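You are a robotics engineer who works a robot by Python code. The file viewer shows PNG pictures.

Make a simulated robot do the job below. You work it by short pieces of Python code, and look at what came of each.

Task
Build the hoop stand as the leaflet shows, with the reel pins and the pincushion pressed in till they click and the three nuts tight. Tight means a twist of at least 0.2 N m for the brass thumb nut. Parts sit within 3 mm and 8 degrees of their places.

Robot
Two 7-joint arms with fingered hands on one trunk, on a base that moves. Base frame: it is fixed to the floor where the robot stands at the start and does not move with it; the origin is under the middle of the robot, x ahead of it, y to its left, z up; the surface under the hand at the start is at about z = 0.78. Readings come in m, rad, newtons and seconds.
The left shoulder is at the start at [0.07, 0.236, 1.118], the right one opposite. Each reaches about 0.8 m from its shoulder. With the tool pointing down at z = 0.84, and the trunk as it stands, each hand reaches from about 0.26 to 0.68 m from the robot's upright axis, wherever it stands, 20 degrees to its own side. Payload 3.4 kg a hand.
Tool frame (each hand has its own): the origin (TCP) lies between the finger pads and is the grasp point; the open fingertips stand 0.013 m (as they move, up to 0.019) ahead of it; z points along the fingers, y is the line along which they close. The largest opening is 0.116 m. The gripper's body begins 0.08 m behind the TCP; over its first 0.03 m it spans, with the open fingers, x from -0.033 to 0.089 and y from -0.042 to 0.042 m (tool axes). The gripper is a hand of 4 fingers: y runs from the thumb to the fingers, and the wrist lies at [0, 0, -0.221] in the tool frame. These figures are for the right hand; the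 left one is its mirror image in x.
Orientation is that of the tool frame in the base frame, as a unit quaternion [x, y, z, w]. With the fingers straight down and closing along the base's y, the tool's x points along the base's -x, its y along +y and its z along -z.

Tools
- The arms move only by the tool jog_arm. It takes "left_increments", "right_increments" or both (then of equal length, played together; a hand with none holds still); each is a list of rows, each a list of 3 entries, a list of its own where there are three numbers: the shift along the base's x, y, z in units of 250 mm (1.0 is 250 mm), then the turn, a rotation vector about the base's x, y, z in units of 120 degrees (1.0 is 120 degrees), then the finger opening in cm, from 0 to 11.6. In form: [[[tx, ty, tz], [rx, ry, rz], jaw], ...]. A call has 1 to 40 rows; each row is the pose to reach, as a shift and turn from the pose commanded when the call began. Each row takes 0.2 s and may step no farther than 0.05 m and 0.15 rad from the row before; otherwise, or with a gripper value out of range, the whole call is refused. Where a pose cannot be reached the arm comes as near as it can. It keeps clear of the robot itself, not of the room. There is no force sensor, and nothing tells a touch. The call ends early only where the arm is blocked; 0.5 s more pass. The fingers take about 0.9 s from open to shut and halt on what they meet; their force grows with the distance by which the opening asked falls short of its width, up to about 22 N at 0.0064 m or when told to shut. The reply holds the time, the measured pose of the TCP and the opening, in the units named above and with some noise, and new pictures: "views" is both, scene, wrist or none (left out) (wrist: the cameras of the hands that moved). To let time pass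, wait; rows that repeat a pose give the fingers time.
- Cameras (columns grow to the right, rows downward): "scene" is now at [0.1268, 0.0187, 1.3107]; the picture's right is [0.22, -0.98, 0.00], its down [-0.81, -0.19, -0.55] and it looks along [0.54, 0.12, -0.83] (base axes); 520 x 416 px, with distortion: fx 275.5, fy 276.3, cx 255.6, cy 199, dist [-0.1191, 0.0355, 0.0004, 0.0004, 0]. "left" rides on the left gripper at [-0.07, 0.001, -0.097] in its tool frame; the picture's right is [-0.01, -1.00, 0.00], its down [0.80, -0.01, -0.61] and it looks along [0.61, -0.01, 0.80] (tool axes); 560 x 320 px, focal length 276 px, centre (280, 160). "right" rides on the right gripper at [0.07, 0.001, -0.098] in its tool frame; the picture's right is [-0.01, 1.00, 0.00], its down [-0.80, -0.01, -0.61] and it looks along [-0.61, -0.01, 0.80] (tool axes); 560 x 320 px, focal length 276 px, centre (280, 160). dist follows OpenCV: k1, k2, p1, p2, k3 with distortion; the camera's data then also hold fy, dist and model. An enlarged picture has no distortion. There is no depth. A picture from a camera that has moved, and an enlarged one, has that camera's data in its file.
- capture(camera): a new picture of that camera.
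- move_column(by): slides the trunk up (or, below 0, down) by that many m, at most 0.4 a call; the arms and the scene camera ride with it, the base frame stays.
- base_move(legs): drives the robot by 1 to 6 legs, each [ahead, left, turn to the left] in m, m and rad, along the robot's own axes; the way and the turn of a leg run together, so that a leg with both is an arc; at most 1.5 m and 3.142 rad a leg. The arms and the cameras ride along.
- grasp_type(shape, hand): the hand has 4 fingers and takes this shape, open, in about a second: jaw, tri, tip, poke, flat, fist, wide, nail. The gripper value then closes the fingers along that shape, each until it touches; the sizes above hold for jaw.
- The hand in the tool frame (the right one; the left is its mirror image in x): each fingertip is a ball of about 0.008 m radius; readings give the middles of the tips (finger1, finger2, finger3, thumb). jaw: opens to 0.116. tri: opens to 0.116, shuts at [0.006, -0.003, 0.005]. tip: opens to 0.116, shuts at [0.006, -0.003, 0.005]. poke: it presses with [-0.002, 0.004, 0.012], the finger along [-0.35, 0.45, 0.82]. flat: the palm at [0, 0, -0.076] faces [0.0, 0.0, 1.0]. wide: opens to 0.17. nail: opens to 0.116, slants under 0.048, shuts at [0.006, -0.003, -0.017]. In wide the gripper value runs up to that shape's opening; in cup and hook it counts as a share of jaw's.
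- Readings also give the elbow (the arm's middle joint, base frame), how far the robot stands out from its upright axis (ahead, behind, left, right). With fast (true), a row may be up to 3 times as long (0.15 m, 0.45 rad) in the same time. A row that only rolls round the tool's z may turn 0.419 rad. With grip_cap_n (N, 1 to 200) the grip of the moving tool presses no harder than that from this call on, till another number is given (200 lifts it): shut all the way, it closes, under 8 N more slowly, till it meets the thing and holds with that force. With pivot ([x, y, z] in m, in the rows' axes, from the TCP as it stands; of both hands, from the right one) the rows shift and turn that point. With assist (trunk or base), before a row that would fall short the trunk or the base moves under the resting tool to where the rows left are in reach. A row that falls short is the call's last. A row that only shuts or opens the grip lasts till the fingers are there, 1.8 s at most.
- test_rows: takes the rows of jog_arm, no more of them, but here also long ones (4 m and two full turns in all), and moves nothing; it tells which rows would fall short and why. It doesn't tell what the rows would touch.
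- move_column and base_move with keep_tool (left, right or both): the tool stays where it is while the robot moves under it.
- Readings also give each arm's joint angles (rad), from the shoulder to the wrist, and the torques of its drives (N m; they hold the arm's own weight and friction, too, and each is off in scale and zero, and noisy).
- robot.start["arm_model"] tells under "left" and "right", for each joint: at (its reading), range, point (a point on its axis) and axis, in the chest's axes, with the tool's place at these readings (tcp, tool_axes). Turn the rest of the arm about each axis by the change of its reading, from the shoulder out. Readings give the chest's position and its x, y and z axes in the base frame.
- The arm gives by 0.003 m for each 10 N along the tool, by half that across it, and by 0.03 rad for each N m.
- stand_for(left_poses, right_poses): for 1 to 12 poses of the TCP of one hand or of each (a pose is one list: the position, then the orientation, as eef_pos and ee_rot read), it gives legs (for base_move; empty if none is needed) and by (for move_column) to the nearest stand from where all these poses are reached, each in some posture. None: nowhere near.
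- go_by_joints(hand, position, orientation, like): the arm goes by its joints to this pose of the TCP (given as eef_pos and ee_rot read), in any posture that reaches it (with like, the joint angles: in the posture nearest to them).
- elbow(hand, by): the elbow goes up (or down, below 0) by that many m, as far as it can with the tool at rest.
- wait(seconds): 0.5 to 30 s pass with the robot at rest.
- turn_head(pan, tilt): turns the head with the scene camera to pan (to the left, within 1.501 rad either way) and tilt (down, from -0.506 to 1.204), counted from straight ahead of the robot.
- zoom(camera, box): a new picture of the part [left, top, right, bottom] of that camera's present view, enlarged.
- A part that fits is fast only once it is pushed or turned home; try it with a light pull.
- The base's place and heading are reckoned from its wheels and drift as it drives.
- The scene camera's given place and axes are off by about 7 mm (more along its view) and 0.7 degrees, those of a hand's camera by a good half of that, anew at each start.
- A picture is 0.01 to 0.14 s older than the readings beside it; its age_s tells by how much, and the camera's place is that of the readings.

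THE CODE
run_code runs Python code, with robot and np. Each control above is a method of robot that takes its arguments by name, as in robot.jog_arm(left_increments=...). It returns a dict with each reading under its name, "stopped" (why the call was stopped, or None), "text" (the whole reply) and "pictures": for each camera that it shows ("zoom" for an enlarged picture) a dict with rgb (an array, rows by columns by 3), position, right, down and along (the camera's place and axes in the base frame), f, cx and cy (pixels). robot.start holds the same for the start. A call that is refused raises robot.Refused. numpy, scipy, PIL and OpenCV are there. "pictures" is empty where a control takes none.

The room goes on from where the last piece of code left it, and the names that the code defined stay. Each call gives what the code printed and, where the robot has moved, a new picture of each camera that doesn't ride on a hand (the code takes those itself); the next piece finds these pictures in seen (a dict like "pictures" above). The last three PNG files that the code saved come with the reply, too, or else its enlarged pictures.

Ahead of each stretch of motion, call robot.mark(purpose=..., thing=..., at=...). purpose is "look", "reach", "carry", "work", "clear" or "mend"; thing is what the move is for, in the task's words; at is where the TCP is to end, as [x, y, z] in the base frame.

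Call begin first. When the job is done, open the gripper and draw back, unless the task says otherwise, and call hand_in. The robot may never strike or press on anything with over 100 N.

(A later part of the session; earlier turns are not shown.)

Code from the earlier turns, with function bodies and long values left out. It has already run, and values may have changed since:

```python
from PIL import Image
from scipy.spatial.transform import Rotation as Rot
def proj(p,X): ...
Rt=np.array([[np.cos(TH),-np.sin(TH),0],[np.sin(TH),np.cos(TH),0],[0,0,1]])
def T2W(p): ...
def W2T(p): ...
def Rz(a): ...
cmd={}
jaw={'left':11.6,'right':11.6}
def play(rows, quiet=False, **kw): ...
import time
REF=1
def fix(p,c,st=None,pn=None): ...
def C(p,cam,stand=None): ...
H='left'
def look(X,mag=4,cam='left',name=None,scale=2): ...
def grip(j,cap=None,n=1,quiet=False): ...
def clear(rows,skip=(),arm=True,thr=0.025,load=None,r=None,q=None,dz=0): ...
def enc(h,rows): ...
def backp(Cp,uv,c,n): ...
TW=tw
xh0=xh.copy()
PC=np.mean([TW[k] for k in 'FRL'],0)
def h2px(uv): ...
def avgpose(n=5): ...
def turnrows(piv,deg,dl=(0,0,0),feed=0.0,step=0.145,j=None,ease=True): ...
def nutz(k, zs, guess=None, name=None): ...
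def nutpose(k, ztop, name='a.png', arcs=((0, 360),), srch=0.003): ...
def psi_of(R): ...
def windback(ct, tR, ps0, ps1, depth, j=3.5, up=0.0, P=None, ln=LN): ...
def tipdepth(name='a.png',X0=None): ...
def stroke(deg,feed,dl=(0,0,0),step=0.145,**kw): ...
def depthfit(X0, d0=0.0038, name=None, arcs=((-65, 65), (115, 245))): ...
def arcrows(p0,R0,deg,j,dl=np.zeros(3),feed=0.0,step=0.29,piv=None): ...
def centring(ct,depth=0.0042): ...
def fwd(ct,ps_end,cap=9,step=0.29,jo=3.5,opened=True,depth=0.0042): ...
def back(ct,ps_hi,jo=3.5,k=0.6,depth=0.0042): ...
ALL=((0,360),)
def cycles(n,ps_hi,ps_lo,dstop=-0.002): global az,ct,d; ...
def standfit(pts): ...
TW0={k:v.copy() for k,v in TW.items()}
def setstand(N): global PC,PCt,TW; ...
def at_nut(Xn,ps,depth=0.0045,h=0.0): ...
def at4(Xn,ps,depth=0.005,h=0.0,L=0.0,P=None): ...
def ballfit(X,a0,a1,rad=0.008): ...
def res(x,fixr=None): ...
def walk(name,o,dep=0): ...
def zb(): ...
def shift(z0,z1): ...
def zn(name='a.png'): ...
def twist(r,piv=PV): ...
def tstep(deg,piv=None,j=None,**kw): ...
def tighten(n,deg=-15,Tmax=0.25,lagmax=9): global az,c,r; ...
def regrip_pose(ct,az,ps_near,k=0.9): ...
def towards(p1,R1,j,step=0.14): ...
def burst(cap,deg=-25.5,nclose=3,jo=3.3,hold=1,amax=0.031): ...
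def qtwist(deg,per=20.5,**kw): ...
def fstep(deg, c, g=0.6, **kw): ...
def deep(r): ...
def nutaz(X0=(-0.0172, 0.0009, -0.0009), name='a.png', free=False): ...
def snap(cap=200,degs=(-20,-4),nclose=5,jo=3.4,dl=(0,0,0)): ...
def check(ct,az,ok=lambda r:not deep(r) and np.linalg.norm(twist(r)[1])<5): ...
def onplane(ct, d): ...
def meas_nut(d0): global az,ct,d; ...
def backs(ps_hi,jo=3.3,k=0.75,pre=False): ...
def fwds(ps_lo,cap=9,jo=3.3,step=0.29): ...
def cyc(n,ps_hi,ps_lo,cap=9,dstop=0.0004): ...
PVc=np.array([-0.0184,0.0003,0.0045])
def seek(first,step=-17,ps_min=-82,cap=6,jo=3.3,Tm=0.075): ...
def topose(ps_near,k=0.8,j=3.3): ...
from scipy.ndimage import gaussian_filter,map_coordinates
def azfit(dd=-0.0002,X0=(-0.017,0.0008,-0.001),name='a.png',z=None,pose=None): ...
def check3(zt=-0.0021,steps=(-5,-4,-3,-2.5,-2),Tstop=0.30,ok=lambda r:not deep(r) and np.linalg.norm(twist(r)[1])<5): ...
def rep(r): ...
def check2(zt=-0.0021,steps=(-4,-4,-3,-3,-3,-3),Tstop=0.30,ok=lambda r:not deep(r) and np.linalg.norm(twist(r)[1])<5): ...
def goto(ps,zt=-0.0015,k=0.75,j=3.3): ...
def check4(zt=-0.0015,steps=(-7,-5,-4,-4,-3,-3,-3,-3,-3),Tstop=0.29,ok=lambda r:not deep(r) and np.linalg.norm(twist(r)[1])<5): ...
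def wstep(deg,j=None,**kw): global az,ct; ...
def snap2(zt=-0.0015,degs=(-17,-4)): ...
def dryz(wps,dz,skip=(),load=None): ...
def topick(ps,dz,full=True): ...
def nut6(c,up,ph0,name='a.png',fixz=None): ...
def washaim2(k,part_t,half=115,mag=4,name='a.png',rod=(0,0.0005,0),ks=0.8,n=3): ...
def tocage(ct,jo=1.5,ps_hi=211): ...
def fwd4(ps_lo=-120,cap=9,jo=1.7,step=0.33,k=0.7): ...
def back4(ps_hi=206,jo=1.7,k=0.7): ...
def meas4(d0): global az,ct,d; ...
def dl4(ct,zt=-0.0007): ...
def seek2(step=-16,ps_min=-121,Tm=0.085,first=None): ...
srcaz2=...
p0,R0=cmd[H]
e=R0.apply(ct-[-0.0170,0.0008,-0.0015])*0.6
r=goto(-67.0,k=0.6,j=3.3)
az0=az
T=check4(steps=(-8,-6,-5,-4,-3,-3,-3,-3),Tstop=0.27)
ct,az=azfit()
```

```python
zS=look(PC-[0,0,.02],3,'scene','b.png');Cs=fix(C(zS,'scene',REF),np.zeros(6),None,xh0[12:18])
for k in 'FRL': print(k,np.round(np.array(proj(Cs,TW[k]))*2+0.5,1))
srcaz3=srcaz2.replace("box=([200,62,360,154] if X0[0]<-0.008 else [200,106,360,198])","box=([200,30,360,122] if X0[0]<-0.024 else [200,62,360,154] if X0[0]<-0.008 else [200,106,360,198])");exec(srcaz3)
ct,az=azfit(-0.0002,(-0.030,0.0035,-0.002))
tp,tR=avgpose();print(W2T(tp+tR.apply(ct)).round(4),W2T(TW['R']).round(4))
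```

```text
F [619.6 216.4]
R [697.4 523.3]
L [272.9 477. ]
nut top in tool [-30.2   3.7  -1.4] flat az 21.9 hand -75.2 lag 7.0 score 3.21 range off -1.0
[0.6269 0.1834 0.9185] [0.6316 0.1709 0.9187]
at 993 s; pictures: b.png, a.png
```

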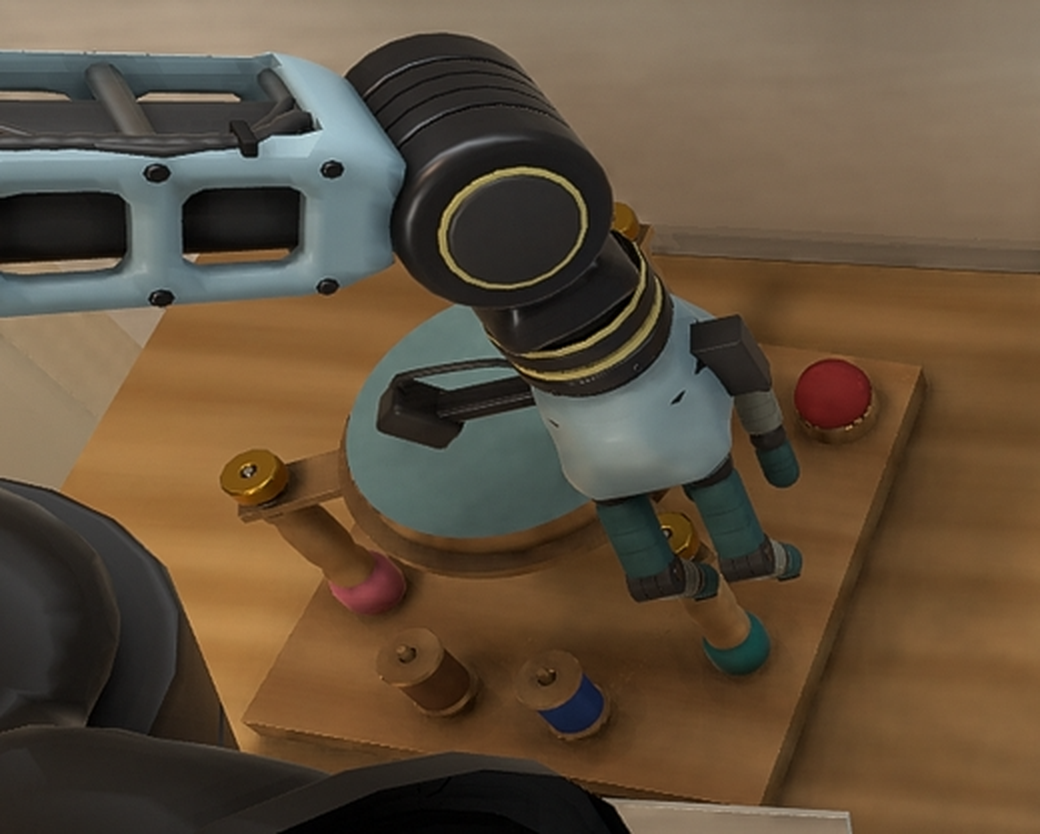

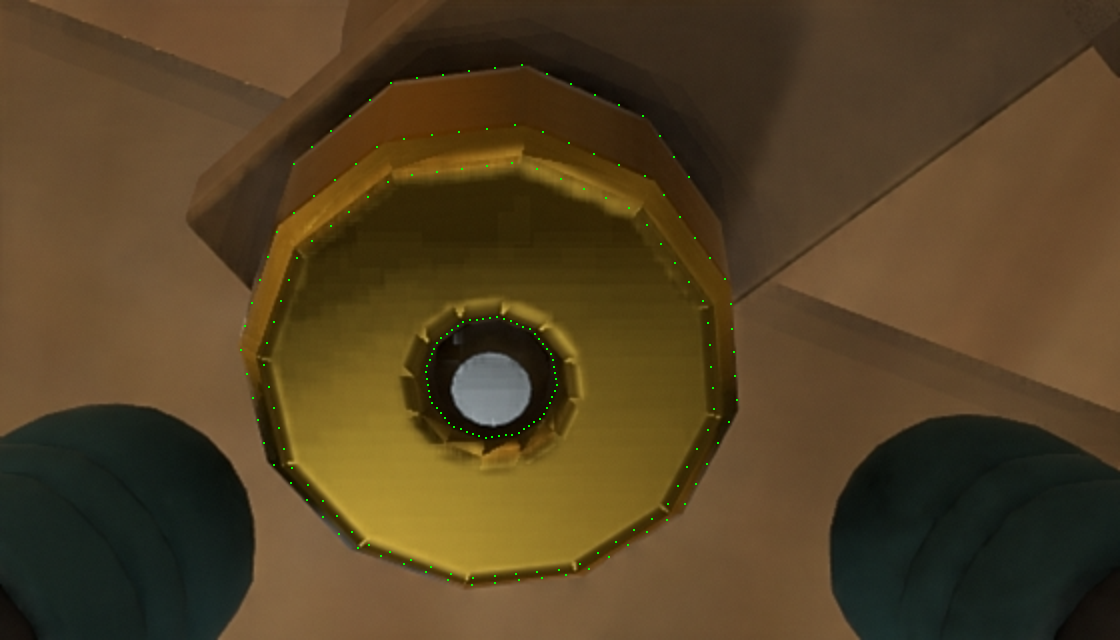

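```python
def standpts(P):
    A=np.array([TW0[k] for k in P])[:,:2];B=np.array([P[k] for k in P])[:,:2];a,b=A-A.mean(0),B-B.mean(0)
    th=np.arctan2((a[:,0]*b[:,1]-a[:,1]*b[:,0]).sum(),(a*b).sum());R2=Rz(th)[:2,:2]
    N={k:np.r_[R2@(TW0[k][:2]-A.mean(0))+B.mean(0),0.9187] for k in 'FRL'}
    print({k:W2T(v).round(4)[:2].tolist() for k,v in N.items()},'turn',round(np.degrees(th),2),'shift',((np.mean(list(N.values()),0)-np.mean(list(TW0.values()),0))@Rt*1000).round(1),'res',[round(np.linalg.norm(N[k]-P[k])*1000,2) for k in P]);return N
bp=lambda v:backp(Cs,h2px(v),np.array([0,0,0.9187]),np.array([0,0,1.]))
N=standpts({'L':bp((253,471)),'F':bp((618,214)),'R':T2W(np.array([0.6265,0.1829,0.9187]))});setstand(N)
p0,R0=cmd[H];X0=p0+R0.apply(PVc);dl=R0.apply(ct-[-0.0170,0.0008,-0.0016]);deg=170.0-psi_of(R0);n=13
w=np.ones(n);w[0]=w[-1]=0.5;s=np.r_[0,0,np.cumsum(w)/w.sum(),1,1];hz=np.r_[0.008,0.017,[0.02]*(n-2),0.019,0.014,0.006,0]
rows=[]
for i,(k,h_) in enumerate(zip(s,hz)):
    R=Rot.from_rotvec([0,0,np.radians(deg)*k])*R0;rows.append((X0+dl*np.clip((i-1)/6,0,1)+[0,0,h_]-R.apply(PVc),R,3.4))
q=clear(rows,skip=('rodR','wR'),thr=0.02);print(robot.test_rows(left_increments=enc(H,rows))['text'][:60])
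robot.mark(purpose='mend',thing='brass thumb nut',at=[float(x) for x in rows[-1][0]])
r=play({H:rows},fast=True,quiet=True);time.sleep(0.5);ct,az=azfit(-0.0002)
```

```text
{'F': [0.8078, 0.2625], 'R': [0.6268, 0.1819], 'L': [0.6476, 0.3798]} turn -0.01 shift [  1. -19.   0.] res [np.float64(2.04), np.float64(2.63), np.float64(1.07)]
17 rows; earR 2mm(f-11,16), nutR 2mm(f-11,15), flange 7mm(f-11,16), spR 9mm(f-11,16), hoop 9mm(f-11,16)
   ik err 0.0 joint margin 0.36 end q [ 1.38  1.82 -1.96  2.11  1.35 -1.13  2.17] elbow [0.4226 0.3479 1.2943]
every row is in reach
left fingertips at the last pose, as n
nut top in tool [-16.7   2.7  -0.4] flat az 22.2 hand 169.9 lag 2.3 score 3.14 range off -1.4
at 997 s; pictures: scene, a.png
```

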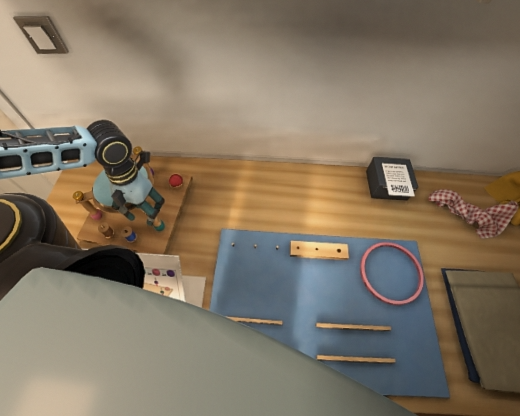

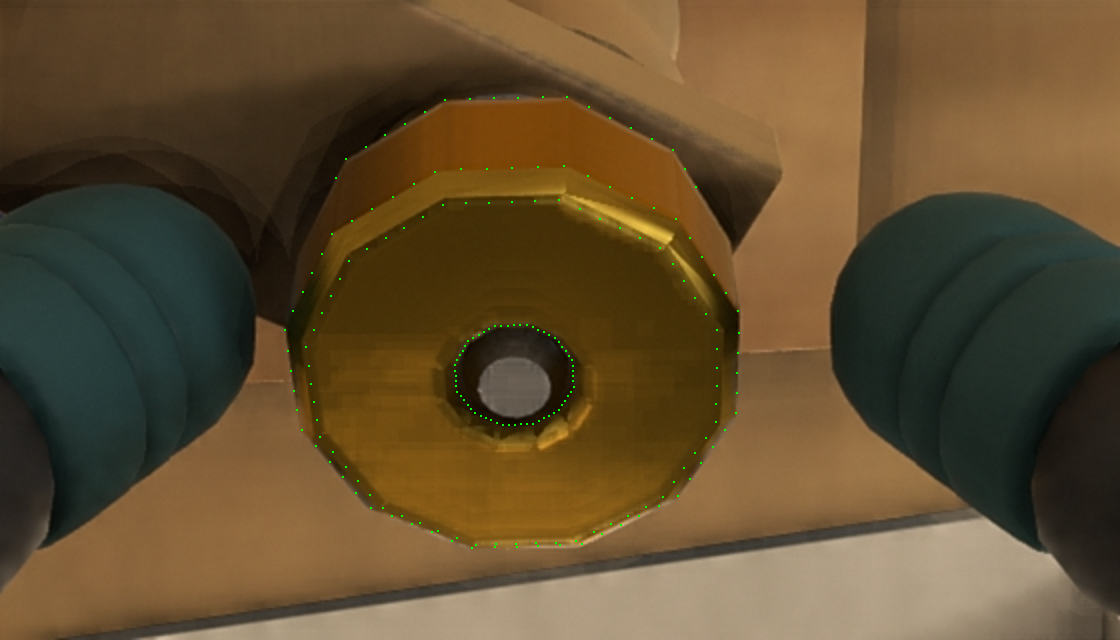

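```python
def good(r,w=0.0350,Fm=2.8):
    ft=np.array(r['left_fingertips']);return ft[0,1]-ft[3,1]>w and np.linalg.norm(twist(r)[1])<Fm
def shut9(zt=-0.0015,k=0.65):
    p0,R0=cmd[H];e=R0.apply(ct-[-0.0170,0.0008,zt]);mv=np.linalg.norm(e)>0.0011;p1=p0+e*k*mv
    robot.mark(purpose='work',thing='brass thumb nut',at=[float(x) for x in p1])
    r=play({H:[(p1,R0,jaw[H])]*2*int(mv)+[(p1,R0,0)]*5},grip_cap_n=9,quiet=True);rep(r);return r
r=shut9()
if not good(r): grip(3.3,quiet=True);print('opened')
ct,az=azfit(-0.0002)
```

```text
t 999.1 psi 169.6 TWIST -0.002 F on nut [2.  1.3] near tips [[-18.5, 18.6, 3.8], [-17.8, -12.8, 3.6]]
opened
nut top in tool [-16.6   1.7  -0.7] flat az 3.1 hand 169.9 lag 13.2 score 3.03 range off -1.6
at 1000 s; pictures: scene, a.png
```

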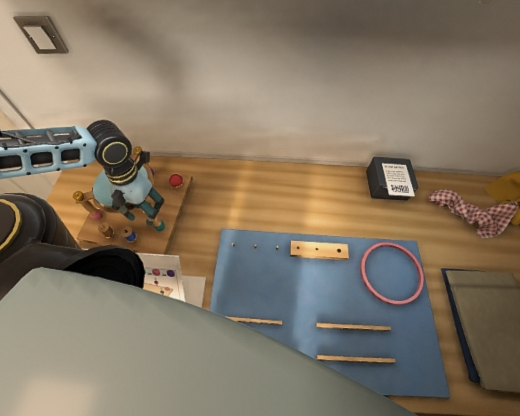

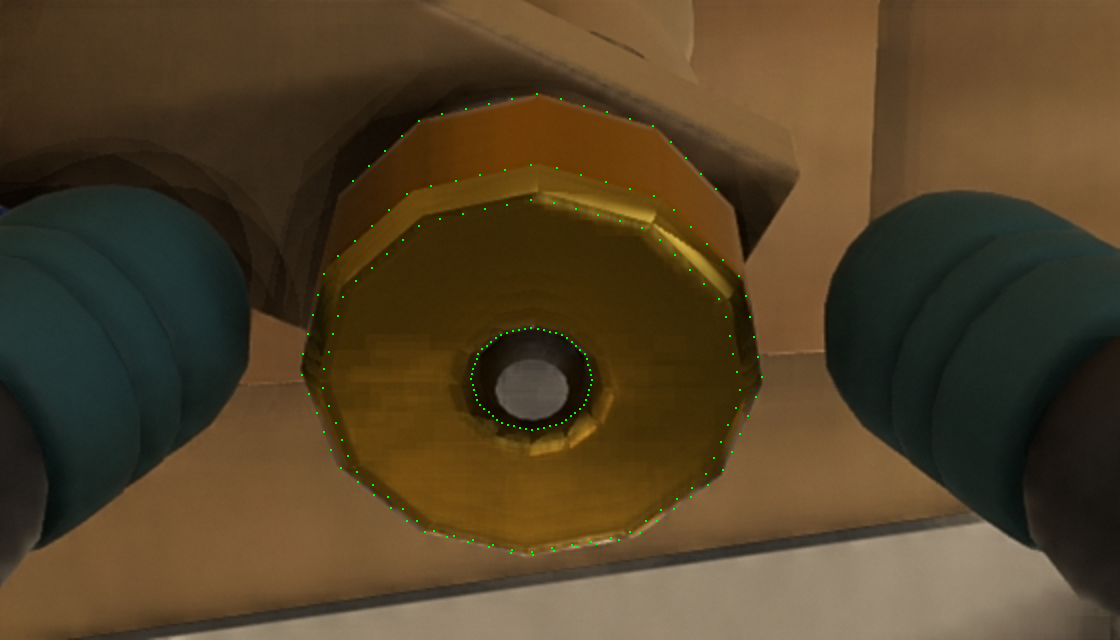

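```python
r=goto(204.0,k=0.65,j=3.3);ct,az=azfit(-0.0002,name=None)
r=shut9()
if not good(r): grip(3.3,quiet=True);print('opened')
ct,az=azfit(-0.0002)
```

```text
nut top in tool [-15.4   1.3  -3.4] flat az 3.5 hand -156.1 lag 9.6 score 3.15 range off -0.9
t 1004.3 psi -156.2 TWIST -0.039 F on nut [ 1.  -0.1] near tips [[-18.9, 15.6, 4.2], [-17.8, -15.8, 3.4]]
opened
nut top in tool [-16.7   0.9  -2.4] flat az 3.2 hand -156.2 lag 9.5 score 3.2 range off -0.9
at 1005 s; pictures: scene, a.png
```

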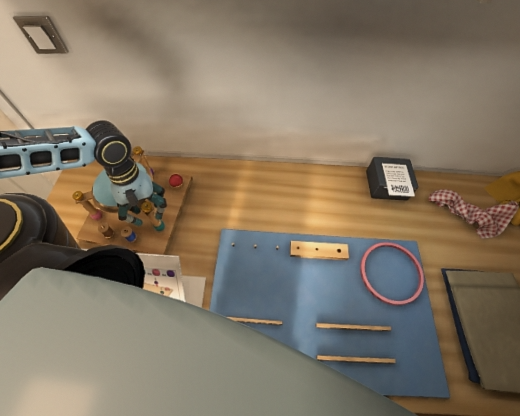

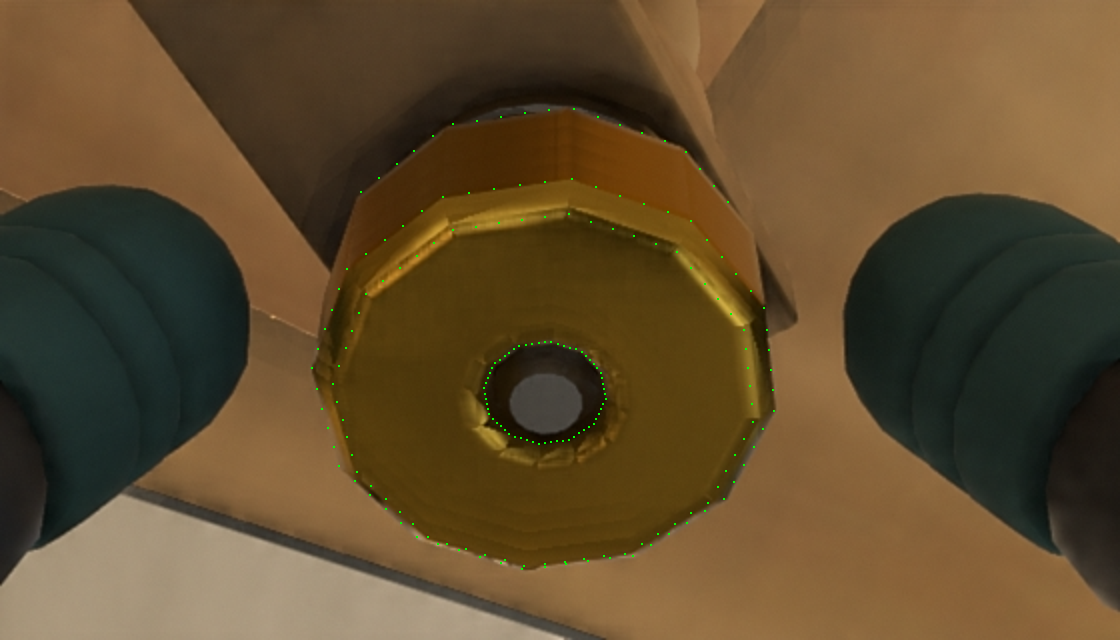

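```python
def hop(ps_to,zt=-0.0016,purpose='work'):
    p0,R0=cmd[H];X0=p0+R0.apply(PVc);dl=R0.apply(ct-[-0.0170,0.0008,zt])*0.7;ps0=psi_of(R0);ps0=ps0+360 if ps0<-135 else ps0;deg=ps_to-ps0;n=int(np.ceil(abs(np.radians(deg))/0.37))+1
    w=np.ones(n);w[0]=w[-1]=0.5;s=np.r_[0,np.cumsum(w)/w.sum(),1,1];hz=np.r_[0.009,0.018,[0.02]*(n-3),0.019,0.013,0.005,0];rows=[]
    for i,(k,h_) in enumerate(zip(s,hz)):
        R=Rot.from_rotvec([0,0,np.radians(deg)*k])*R0;rows.append((X0+dl*np.clip((i-1)/6,0,1)+[0,0,h_]-R.apply(PVc),R,3.4))
    q=clear(rows,skip=('rodR','wR'),thr=0.02);t=robot.test_rows(left_increments=enc(H,rows))['text'];print(t[:25]);assert t.startswith('every')
    robot.mark(purpose=purpose,thing='brass thumb nut',at=[float(x) for x in rows[-1][0]])
    r=play({H:rows},fast=True,quiet=True);time.sleep(0.5);return r
r=hop(-83.0);ct,az=azfit(-0.0002,name=None)
r=shut9()
if not good(r): grip(3.3,quiet=True);print('opened')
ct,az=azfit(-0.0002)
```

```text
18 rows; nutR -0mm(f-1-1,16), earR 2mm(f-1-1,17), spR 9mm(f-1-1,17), flange 11mm(f-1-1,17), hoop 13mm(f11,6)
   ik err 0.0 joint margin 0.27 end q [ 1.16  1.81 -1.77  2.12  1.38 -0.94 -2.25] elbow [0.4281 0.3479 1.3067]
every row is in reach
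lef
nut top in tool [-16.1   0.2  -2.4] flat az 3.5 hand -82.9 lag -3.5 score 3.35 range off -1.1
t 1011.7 psi -82.8 TWIST -0.028 F on nut [ 0.1 -0.3] near tips [[-18.6, 19.2, 5.3], [-17.4, -21.1, 4.5]]
nut top in tool [-16.9   0.8  -0.9] flat az 4.0 hand -82.8 lag -3.1 score 3.49 range off 0.6
at 1012 s; pictures: scene, a.png
```

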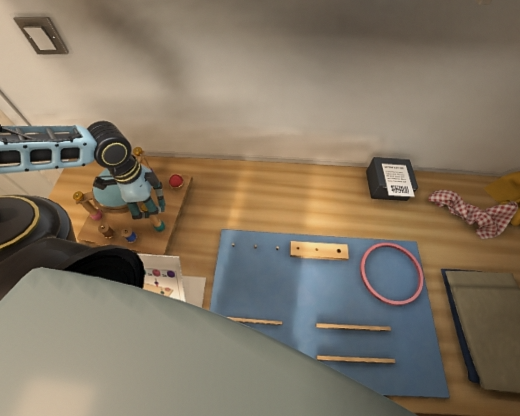

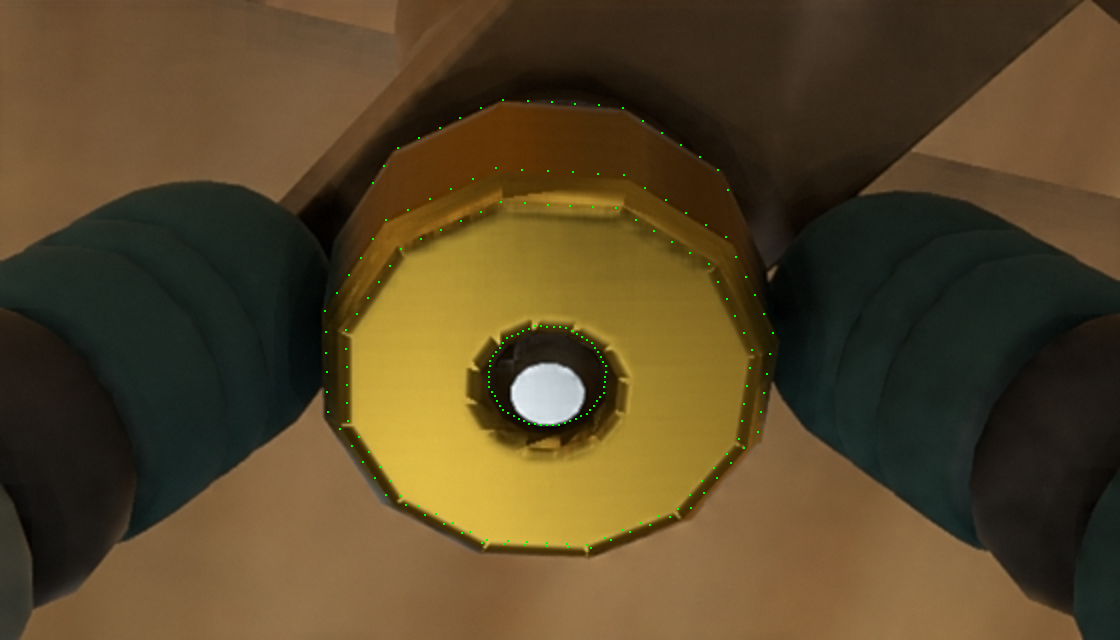

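```python
robot.mark(purpose='work',thing='brass thumb nut',at=[float(x) for x in cmd[H][0]]);Ts=[0];az0=az
for dg in (-12,-8,-7,-5,-4,-3,-2):
    r=tstep(dg,piv=PVc,grip_cap_n=200);Ts.append(twist(r)[0])
    if not good(r,0.0325,4.5) or Ts[-1]<-0.30 or Ts[-1]>min(Ts)+0.07: break
r=grip(3.3,cap=9,quiet=True);rep(r);time.sleep(0.2);ct,az=azfit(-0.0002);print(r['left_joint angles'])
```

```text
t 1012.8 psi -94.8 TWIST -0.092 F on nut [-0.1 -0.1] near tips [[-19.2, 14.4, 2.5], [-18.1, -14.2, 2.3]]
t 1014.0 psi -94.9 TWIST -0.007 F on nut [-0.4 -0.3] near tips [[-18.9, 24.7, 4.6], [-17.9, -25.0, 5.1]]
nut top in tool [-16.5   0.5  -1.3] flat az 25.1 hand -94.9 lag -0.0 score 3.39 range off 1.1
[1.175, 1.819, -1.787, 2.124, 1.395, -0.958, -2.468]
at 1014 s; pictures: scene, a.png
```

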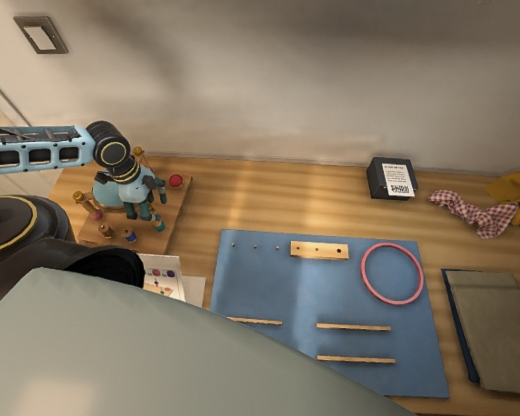

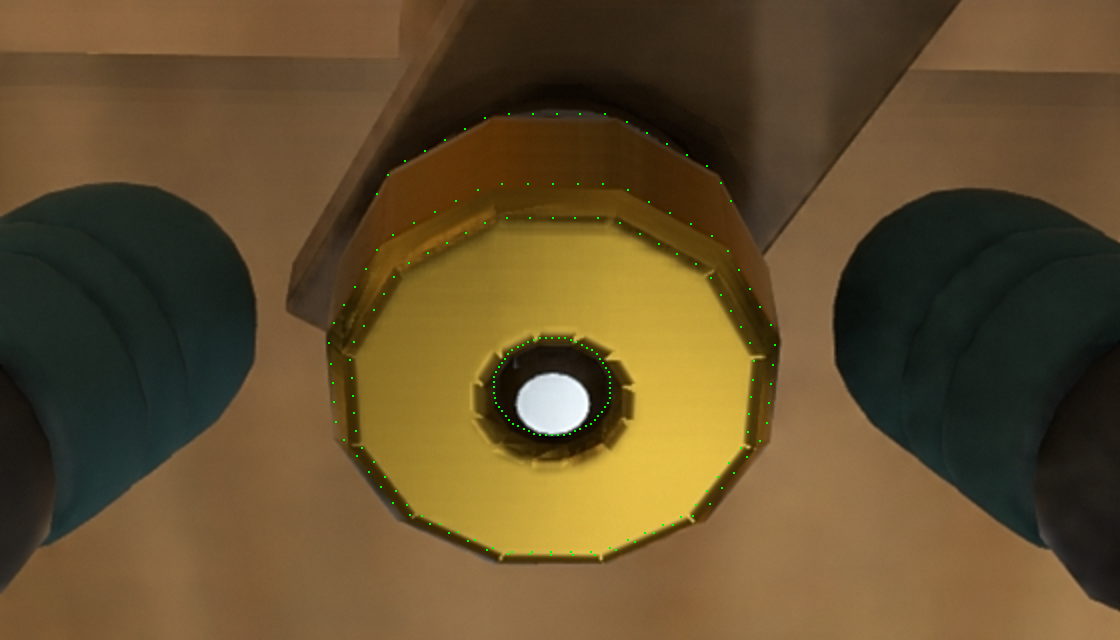

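```python
AR=-4.9
def snap3(degs=(-17,-5),nc=3,zt=-0.0015,k=0.6):
    global ct,az,AR
    p0,R0=cmd[H];e=R0.apply(ct-[-0.0170,0.0008,zt]);mv=np.linalg.norm(e)>0.0011;p0=p0+e*k*mv;X=p0+R0.apply(PVc)
    robot.mark(purpose='work',thing='brass thumb nut',at=[float(x) for x in p0])
    rows=[(p0,R0,jaw[H])]*2*int(mv)+[(p0,R0,0)]*nc;R=R0
    for d_ in degs:
        R=Rot.from_rotvec([0,0,np.radians(d_)])*R;rows.append((X-R.apply(PVc),R,0))
    R=Rot.from_rotvec([0,0,np.radians(-1)])*R;rows.append((X-R.apply(PVc),R,3.4))
    r=play({H:rows},fast=True,quiet=True,grip_cap_n=200);rep(r);time.sleep(0.3);a0=az;ct,az=azfit(-0.0002);adv=(a0-az+7)%30-7;AR-=adv;print('advance',round(adv,1),'A',round(AR,1));return r
r=snap3()
```

```text
t 1016.2 psi -118.0 TWIST 0.031 F on nut [-0.1 -0.2] near tips [[-18.6, 25.1, 5.4], [-17.9, -25.0, 5.1]]
nut top in tool [-18.5   1.   -1.2] flat az 24.5 hand -118.2 lag -7.4 score 3.38 range off -0.9
advance 0.7 A -5.6
at 1016 s; pictures: scene, a.png
```

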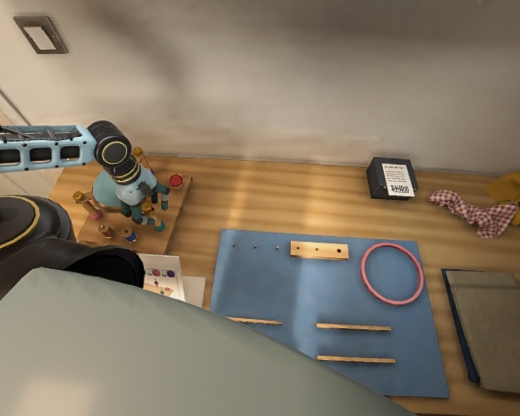

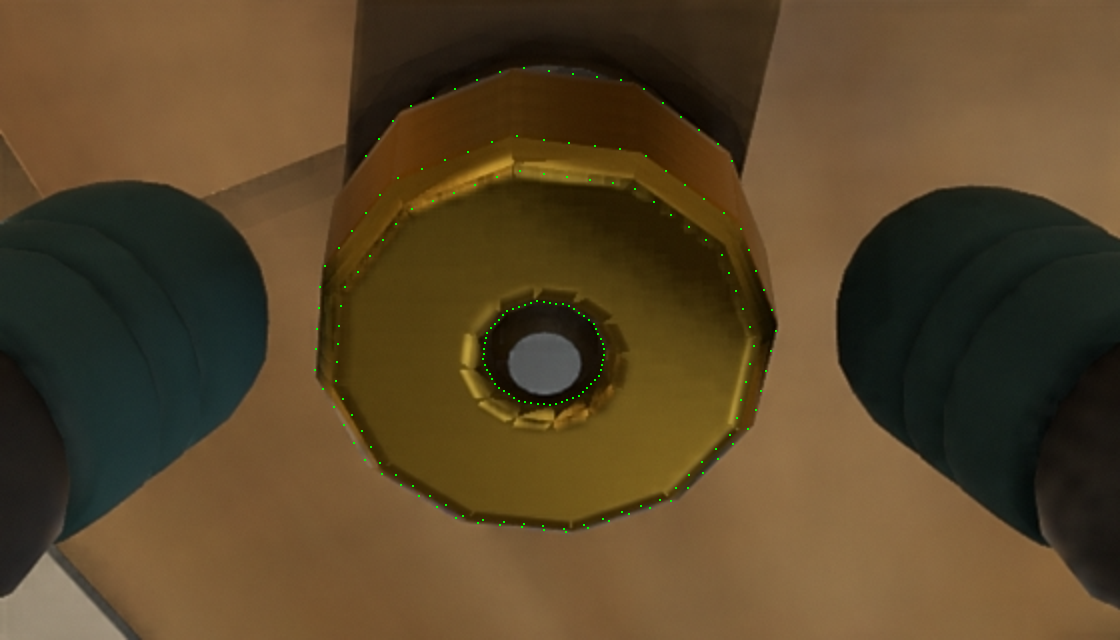

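```python
def avgzoom(box,n=12):
    L=[robot.zoom(camera='left',box=box)['pictures']['zoom'] for i in range(n)];z=dict(L[-1]);z['rgb']=np.mean([l['rgb'] for l in L],0);return z
zz=avgzoom([228,78,328,142])
im=zz['rgb'];g=im.mean(2);hp=g/gaussian_filter(g,10)
Image.fromarray(np.clip(128+(gaussian_filter(hp,0.8)-1)*1500,0,255).astype(np.uint8)).resize((im.shape[1]*2,im.shape[0]*2),Image.BICUBIC).save('b.png')
Image.fromarray(np.clip(im*1.6,0,255).astype(np.uint8)).resize((im.shape[1]*2,im.shape[0]*2),Image.BICUBIC).save('a.png')
for i in range(4): d,_,_=depthfit(ct,0.0,None,arcs=ALL)
```

```text
tip depth -1.19 (score 1.53 ) top in tool [-18.7   1.   -1.3] ap 12.58 flat az 24.8 hand -118.2 lag -7.0
tip depth -1.2 (score 1.53 ) top in tool [-18.7   1.   -1.3] ap 12.58 flat az 24.8 hand -118.2 lag -7.0
tip depth -0.14 (score 1.51 ) top in tool [-18.7   1.   -1.3] ap 12.58 flat az 24.8 hand -118.2 lag -7.0
tip depth -0.14 (score 1.52 ) top in tool [-18.6   1.   -1.3] ap 12.58 flat az 24.8 hand -118.2 lag -7.0
at 1016 s; pictures: b.png, a.png
```

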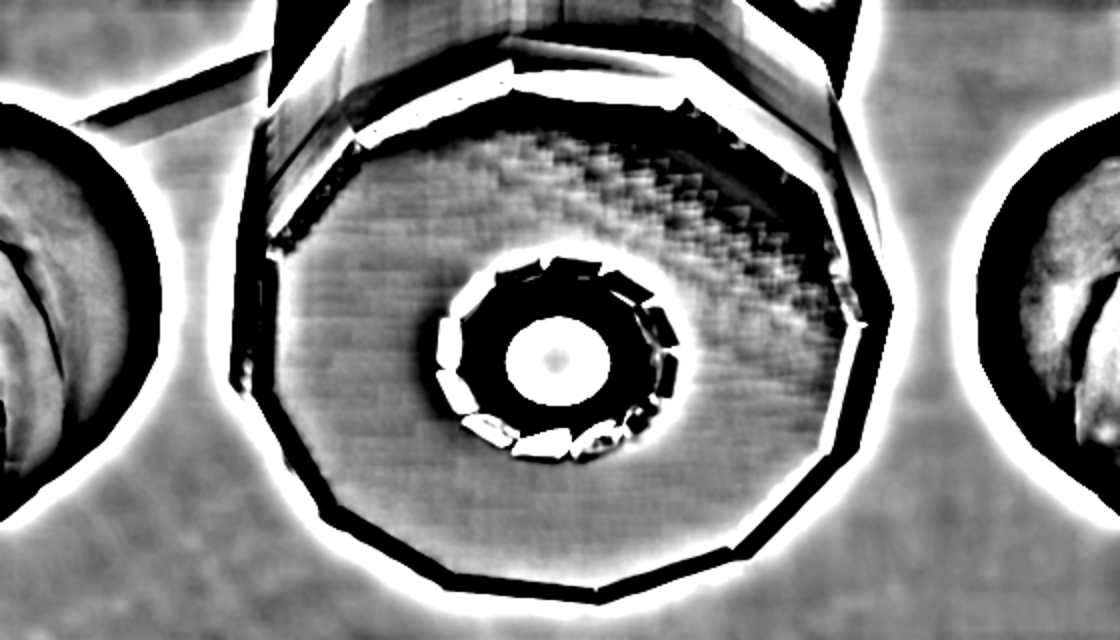

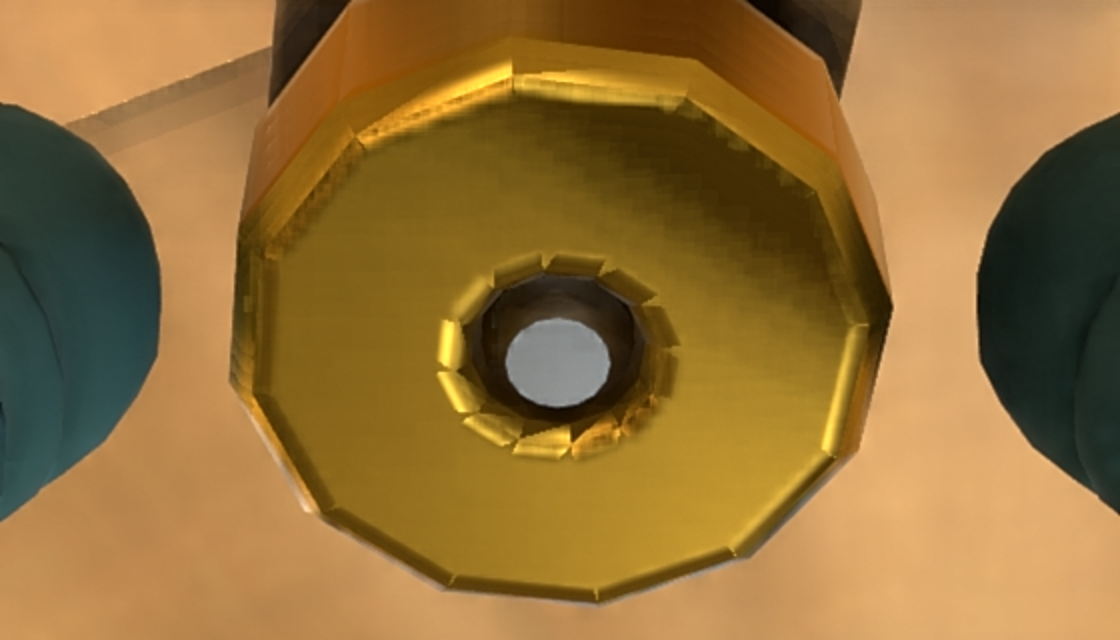

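```python
r=goto(-92.0,k=0.65,j=3.3);ct,az=azfit(-0.0002,name=None)
def track():
    global ct,az,AR
    a0=az;ct,az=azfit(-0.0002,name='a.png');adv=(a0-az+12)%30-12;AR-=adv;print('      A',round(AR,1))
r=shut9();print(np.round(np.array(r['left_fingertips'])[[1,2],1]*1000,1));track()
def steps(L,Fm=4.5,**kw):
    for dg in L:
        r=tstep(dg,piv=PVc,**kw);print('      idle',np.round(np.array(r['left_fingertips'])[[1,2],1]*1000,1));track()
        if np.linalg.norm(twist(r)[1])>Fm or abs(ct[0]+0.017)>0.0028 or twist(r)[0]<-0.31: print('stop');break
    return r
if np.linalg.norm(twist(r)[1])<4: r=steps((-7,-6,-5,-5,-5,-4))
r=grip(3.3,cap=9,quiet=True);time.sleep(0.2);track()
```

```text
nut top in tool [-16.   -0.1  -1.1] flat az 25.6 hand -92.0 lag -2.4 score 3.37 range off 0.5
t 1020.1 psi -92.0 TWIST -0.051 F on nut [-1.1 -0.7] near tips [[-18.9, 16.2, 4.5], [-19.5, -15.5, 3.9]]
[ 2.5 -5.7]
nut top in tool [-17.6   0.4   0.2] flat az 26.2 hand -92.1 lag -1.7 score 3.28 range off 0.9
      A -5.0
t 1021.0 psi -99.1 TWIST -0.082 F on nut [-1.7 -0.1] near tips [[-19.3, 15.0, 3.9], [-18.4, -14.9, 3.7]]
      idle [ 2.1 -6.4]
nut top in tool [-18.    0.8  -2. ] flat az 22.0 hand -99.2 lag 1.1 score 3.11 range off 0.3
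      A -9.2
t 1021.9 psi -104.9 TWIST -0.084 F on nut [0.4 0.3] near tips [[-19.3, 15.0, 3.9], [-19.1, -14.3, 2.5]]
      idle [-0.6 -8.5]
nut top in tool [-17.7   1.4  -1. ] flat az 15.1 hand -104.9 lag -0.0 score 3.22 range off 1.3
      A -16.1
t 1022.7 psi -109.9 TWIST -0.092 F on nut [-0.3  1.1] near tips [[-19.3, 15.0, 3.9], [-19.1, -14.3, 2.5]]
      idle [-0.6 -6.7]
nut top in tool [-17.1   0.9  -1.3] flat az 15.3 hand -110.1 lag 5.3 score 3.02 range off 0.3
      A -15.9
t 1023.3 psi -115.0 TWIST -0.11 F on nut [0.4 0.8] near tips [[-19.3, 15.0, 3.9], [-19.1, -14.3, 2.5]]
      idle [-0.6 -6.7]
nut top in tool [-17.1   1.   -0.5] flat az 11.0 hand -115.1 lag 6.1 score 2.96 range off 0.6
      A -20.2
t 1025.3 psi -119.5 TWIST -0.163 F on nut [0.6 1.4] near tips [[-19.3, 15.0, 3.9], [-19.1, -14.3, 2.5]]
      idle [-0.6 -6.7]
nut top in tool [-17.    1.   -1.4] flat az 7.6 hand -119.7 lag 7.3 score 3.08 range off -1.2
      A -23.6
t 1025.9 psi -123.7 TWIST -0.133 F on nut [0.1 0.4] near tips [[-19.3, 15.0, 3.9], [-19.1, -14.3, 2.5]]
      idle [-0.6 -6.7]
nut top in tool [-17.2   1.1  -1.2] flat az 3.7 hand -123.7 lag 7.5 score 3.1 range off -1.5
      A -27.4
nut top in tool [-16.9   0.5  -2. ] flat az 2.3 hand -124.1 lag 6.3 score 3.32 range off -1.2
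      A -28.9
at 1027 s; pictures: scene, a.png
```

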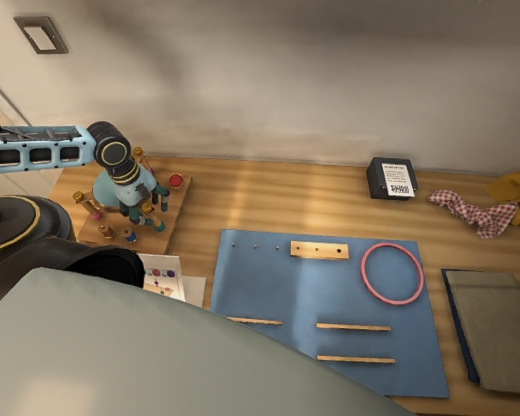

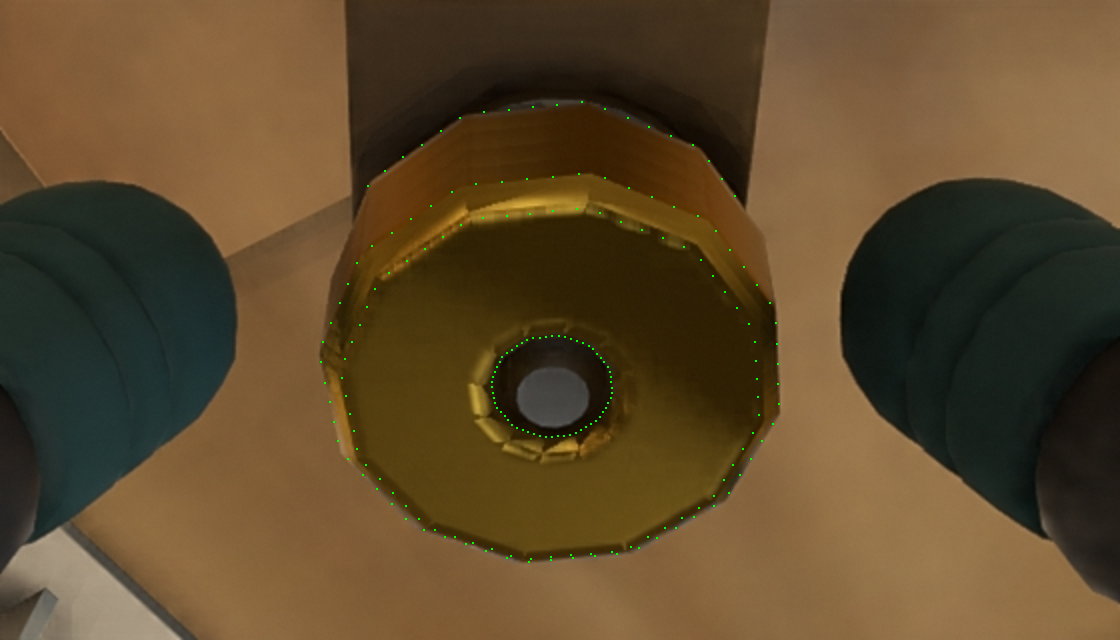

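```python
r=goto(-42.0,k=0.65,j=3.3);ct,az=azfit(-0.0002,name=None)
r=shut9();print(np.round(np.array(r['left_fingertips'])[[1,2],1]*1000,1));track()
if np.linalg.norm(twist(r)[1])<3: r=steps((-6,-5,-4,-4,-4,-4),Fm=4)
r=grip(3.3,cap=9,quiet=True);time.sleep(0.2);track()
```

```text
nut top in tool [-15.4   1.2   0.1] flat az 2.5 hand -41.8 lag 14.3 score 3.31 range off -1.6
t 1030.9 psi -42.0 TWIST 0.008 F on nut [ 1.8 -1. ] near tips [[-18.4, 14.1, 5.0], [-19.1, -14.8, 4.8]]
[ 7.3 -2. ]
nut top in tool [-16.9  -0.1   0.2] flat az 3.1 hand -42.1 lag -14.8 score 3.23 range off -1.2
      A -28.3
t 1031.6 psi -47.9 TWIST -0.091 F on nut [ 0.2 -1.8] near tips [[-18.4, 14.1, 5.0], [-19.1, -14.8, 4.8]]
      idle [ 6.  -3.1]
nut top in tool [-17.3   0.2  -0.1] flat az 1.2 hand -48.1 lag -10.7 score 3.24 range off -1.3
      A -30.2
t 1032.2 psi -52.8 TWIST -0.108 F on nut [-2.1 -1.2] near tips [[-18.4, 14.1, 5.0], [-19.1, -14.8, 4.8]]
      idle [ 7.3 -1.9]
nut top in tool [-17.7   0.4  -0.5] flat az 27.0 hand -53.1 lag -9.9 score 3.21 range off -1.0
      A -34.4
t 1033.4 psi -57.1 TWIST -0.086 F on nut [-1.7  0.1] near tips [[-18.4, 14.1, 5.0], [-19.1, -14.8, 4.8]]
      idle [ 7.3 -0.9]
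nut top in tool [-16.8   0.7   0.1] flat az 21.3 hand -57.2 lag -11.5 score 3.22 range off -1.5
      A -40.0
t 1034.2 psi -60.9 TWIST -0.094 F on nut [-1.2 -0.3] near tips [[-19.7, 15.3, 5.1], [-19.1, -14.8, 4.8]]
      idle [ 7.4 -0.9]
nut top in tool [-17.6   0.9  -0.8] flat az 18.1 hand -60.8 lag -11.1 score 3.26 range off -0.7
      A -43.3
t 1035.6 psi -65.1 TWIST -0.099 F on nut [-1.6 -0.1] near tips [[-19.7, 15.3, 5.1], [-19.1, -14.8, 4.8]]
      idle [8.4 2.2]
nut top in tool [-17.7   0.9   1.3] flat az 13.9 hand -65.1 lag -11.0 score 3.22 range off 1.0
      A -47.5
t 1037.4 psi -68.9 TWIST -0.011 F on nut [0.3 0.5] near tips [[-19.1, 14.0, 4.8], [-19.1, -14.8, 4.8]]
      idle [8.4 2.2]
nut top in tool [-17.8   0.8   0.3] flat az 9.8 hand -69.0 lag -11.2 score 3.2 range off 0.6
      A -51.5
nut top in tool [-17.2   1.6  -2. ] flat az 10.1 hand -69.1 lag -10.8 score 3.43 range off 0.6
      A -51.3
at 1039 s; pictures: scene, a.png
```

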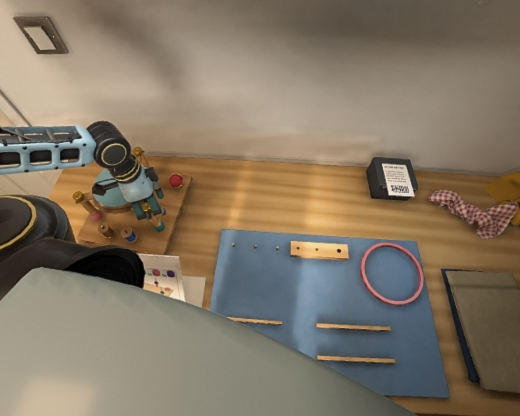

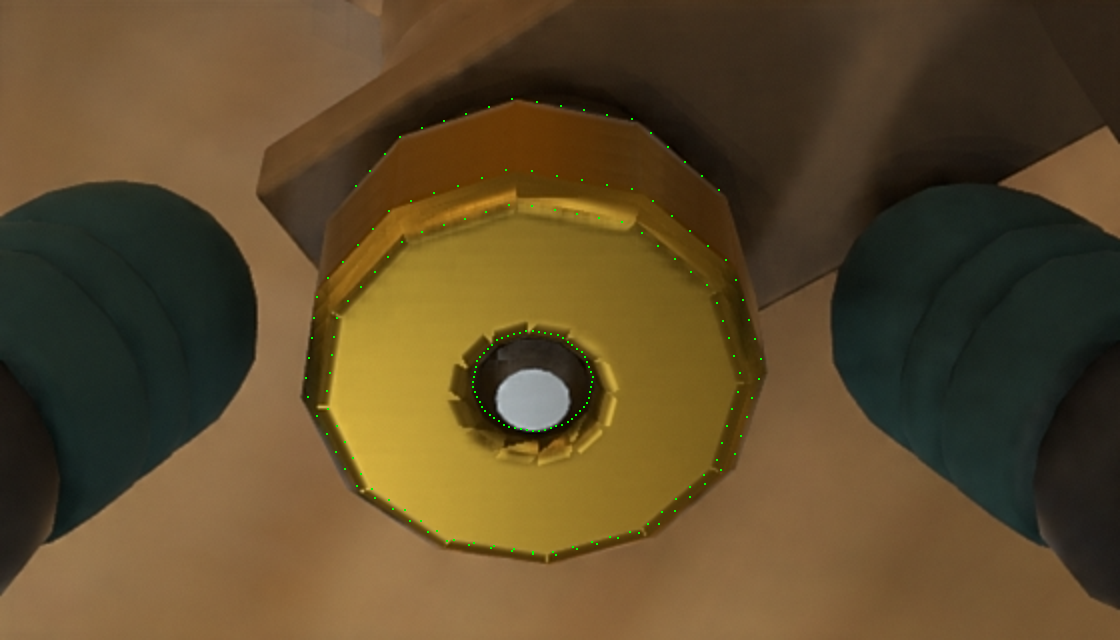

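```python
r=goto(-110.0,zt=-0.0008,k=0.65,j=3.4);ct,az=azfit(-0.0002,name=None)
r=shut9(zt=-0.0008);print(np.round(np.array(r['left_fingertips'])[[1,2],1]*1000,1));track()
if np.linalg.norm(twist(r)[1])<3: r=steps((-5,-4,-3,-2.4),Fm=4)
r=grip(3.3,cap=9,quiet=True);time.sleep(0.2);track()
```

```text
nut top in tool [-17.2   1.2  -2.3] flat az 9.3 hand -109.9 lag -0.8 score 3.31 range off -0.9
t 1042.3 psi -109.6 TWIST -0.053 F on nut [-0.3 -0.4] near tips [[-19.2, 18.9, 4.1], [-19.9, -18.1, 4.0]]
[ 5.1 -5.3]
nut top in tool [-16.8   1.3  -1. ] flat az 9.3 hand -109.7 lag -0.9 score 3.16 range off 0.0
      A -51.3
t 1043.1 psi -115.0 TWIST -0.117 F on nut [ 0.7 -1.3] near tips [[-19.2, 18.9, 4.1], [-18.9, -16.6, 4.0]]
      idle [ 5.1 -5.3]
nut top in tool [-17.4   1.8  -2.5] flat az 9.4 hand -115.0 lag 4.3 score 3.2 range off -0.3
      A -51.2
t 1043.7 psi -118.9 TWIST -0.172 F on nut [-0.3 -0.4] near tips [[-19.2, 18.9, 4.1], [-18.9, -16.6, 4.0]]
      idle [ 5.1 -5.3]
nut top in tool [-16.7   1.8  -1. ] flat az 9.1 hand -118.9 lag 8.0 score 3.18 range off -1.7
      A -51.5
t 1044.4 psi -121.8 TWIST -0.106 F on nut [2.3 0.5] near tips [[-20.1, 20.1, 3.9], [-18.9, -16.6, 4.0]]
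      idle [ 5.1 -5.3]
nut top in tool [-19.2   2.2  -2.4] flat az 9.3 hand -121.9 lag 11.2 score 3.13 range off 0.1
      A -51.3
t 1045.2 psi -124.4 TWIST -0.108 F on nut [2.4 1.5] near tips [[-20.1, 20.1, 3.9], [-17.3, -15.8, 4.2]]
      idle [ 5.1 -5.3]
nut top in tool [-18.   2.  -1.] flat az 8.9 hand -124.4 lag 13.3 score 3.17 range off -1.0
      A -51.7
nut top in tool [-16.6   2.3  -1. ] flat az 9.5 hand -124.5 lag 14.0 score 3.28 range off -0.5
      A -51.1
at 1046 s; pictures: scene, a.png
```

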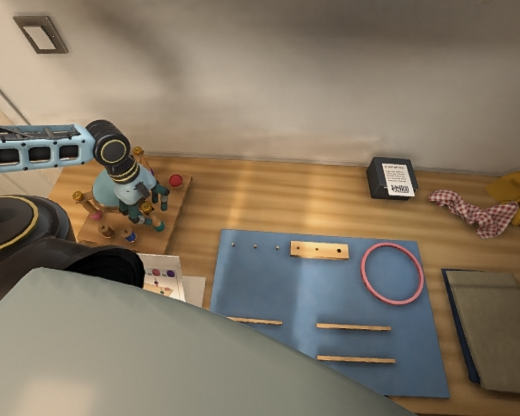

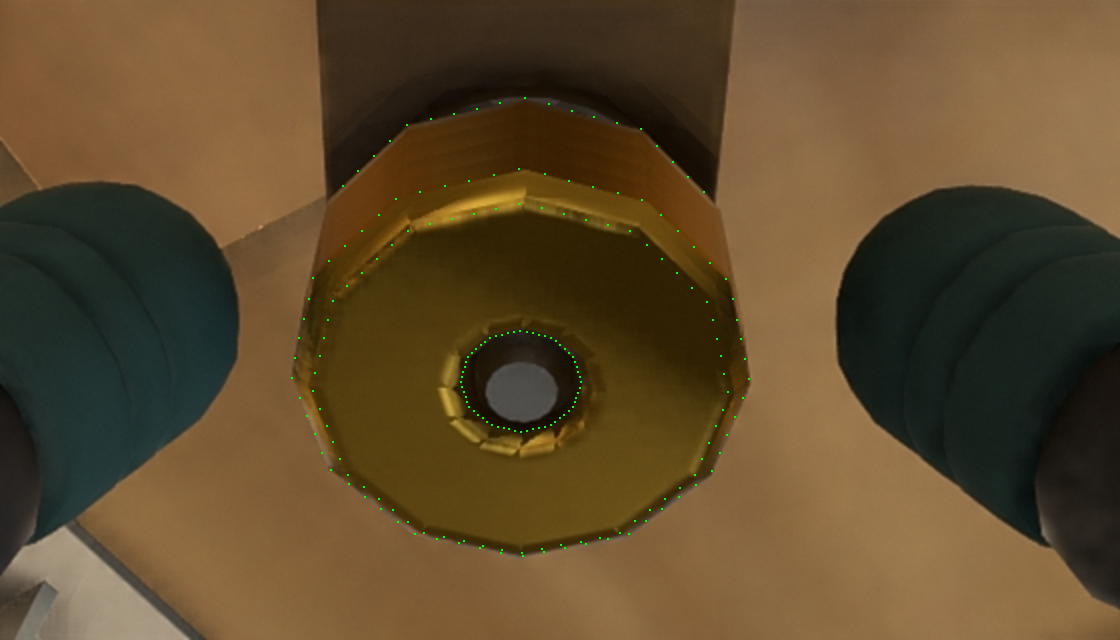

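```python
r=goto(-111.0,zt=-0.0012,k=0.6,j=3.4);ct,az=azfit(-0.0002,name=None)
r=shut9(zt=-0.0012);track()
if good(r):
    r=play({H:[(cmd[H][0],cmd[H][1],0)]*2},grip_cap_n=200,quiet=True);rep(r)
    if good(r,0.0325): r=steps((-5,-3,-2,-1.7,-1.7),Fm=4,grip_cap_n=200)
r=grip(3.4,cap=9,quiet=True);rep(r);time.sleep(0.2);track()
```

```text
nut top in tool [-16.7   0.6  -0.7] flat az 9.5 hand -111.3 lag 0.8 score 3.07 range off 0.5
t 1049.5 psi -111.2 TWIST -0.044 F on nut [ 0.3 -0.2] near tips [[-19.0, 18.4, 3.8], [-18.9, -17.5, 4.1]]
nut top in tool [-17.2   0.7  -0.9] flat az 9.6 hand -111.3 lag 0.9 score 3.2 range off 0.9
      A -51.0
t 1050.2 psi -111.0 TWIST -0.084 F on nut [0.4 0.1] near tips [[-18.8, 17.1, 4.0], [-18.9, -17.5, 4.1]]
t 1050.8 psi -115.7 TWIST -0.217 F on nut [-0.2  0.4] near tips [[-18.8, 17.1, 4.0], [-18.9, -17.5, 4.1]]
      idle [ 5.7 -4.2]
nut top in tool [-17.3   0.7  -1.6] flat az 8.3 hand -115.8 lag 4.1 score 2.94 range off 0.1
      A -52.3
t 1051.5 psi -118.8 TWIST -0.182 F on nut [1.7 2.2] near tips [[-18.8, 17.1, 4.0], [-18.9, -17.5, 4.1]]
      idle [ 5.7 -4.2]
nut top in tool [-18.2   0.8  -1.9] flat az 8.2 hand -118.8 lag 7.0 score 3.18 range off -0.5
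      A -52.4
t 1052.1 psi -120.8 TWIST -0.076 F on nut [2.9 3.7] near tips [[-18.8, 17.1, 4.0], [-17.9, -17.2, 3.1]]
      idle [ 5.7 -4.2]
nut top in tool [-19.8   0.9  -2.5] flat az 8.8 hand -120.9 lag 9.7 score 3.15 range off -0.3
      A -51.8
stop
t 1053.2 psi -120.9 TWIST 0.012 F on nut [-0.  -0.2] near tips [[-19.4, 25.8, 4.9], [-18.2, -25.7, 5.2]]
nut top in tool [-16.6   1.1  -0.7] flat az 8.6 hand -120.9 lag 9.6 score 3.04 range off -1.1
      A -52.0
at 1053 s; pictures: scene, a.png
```

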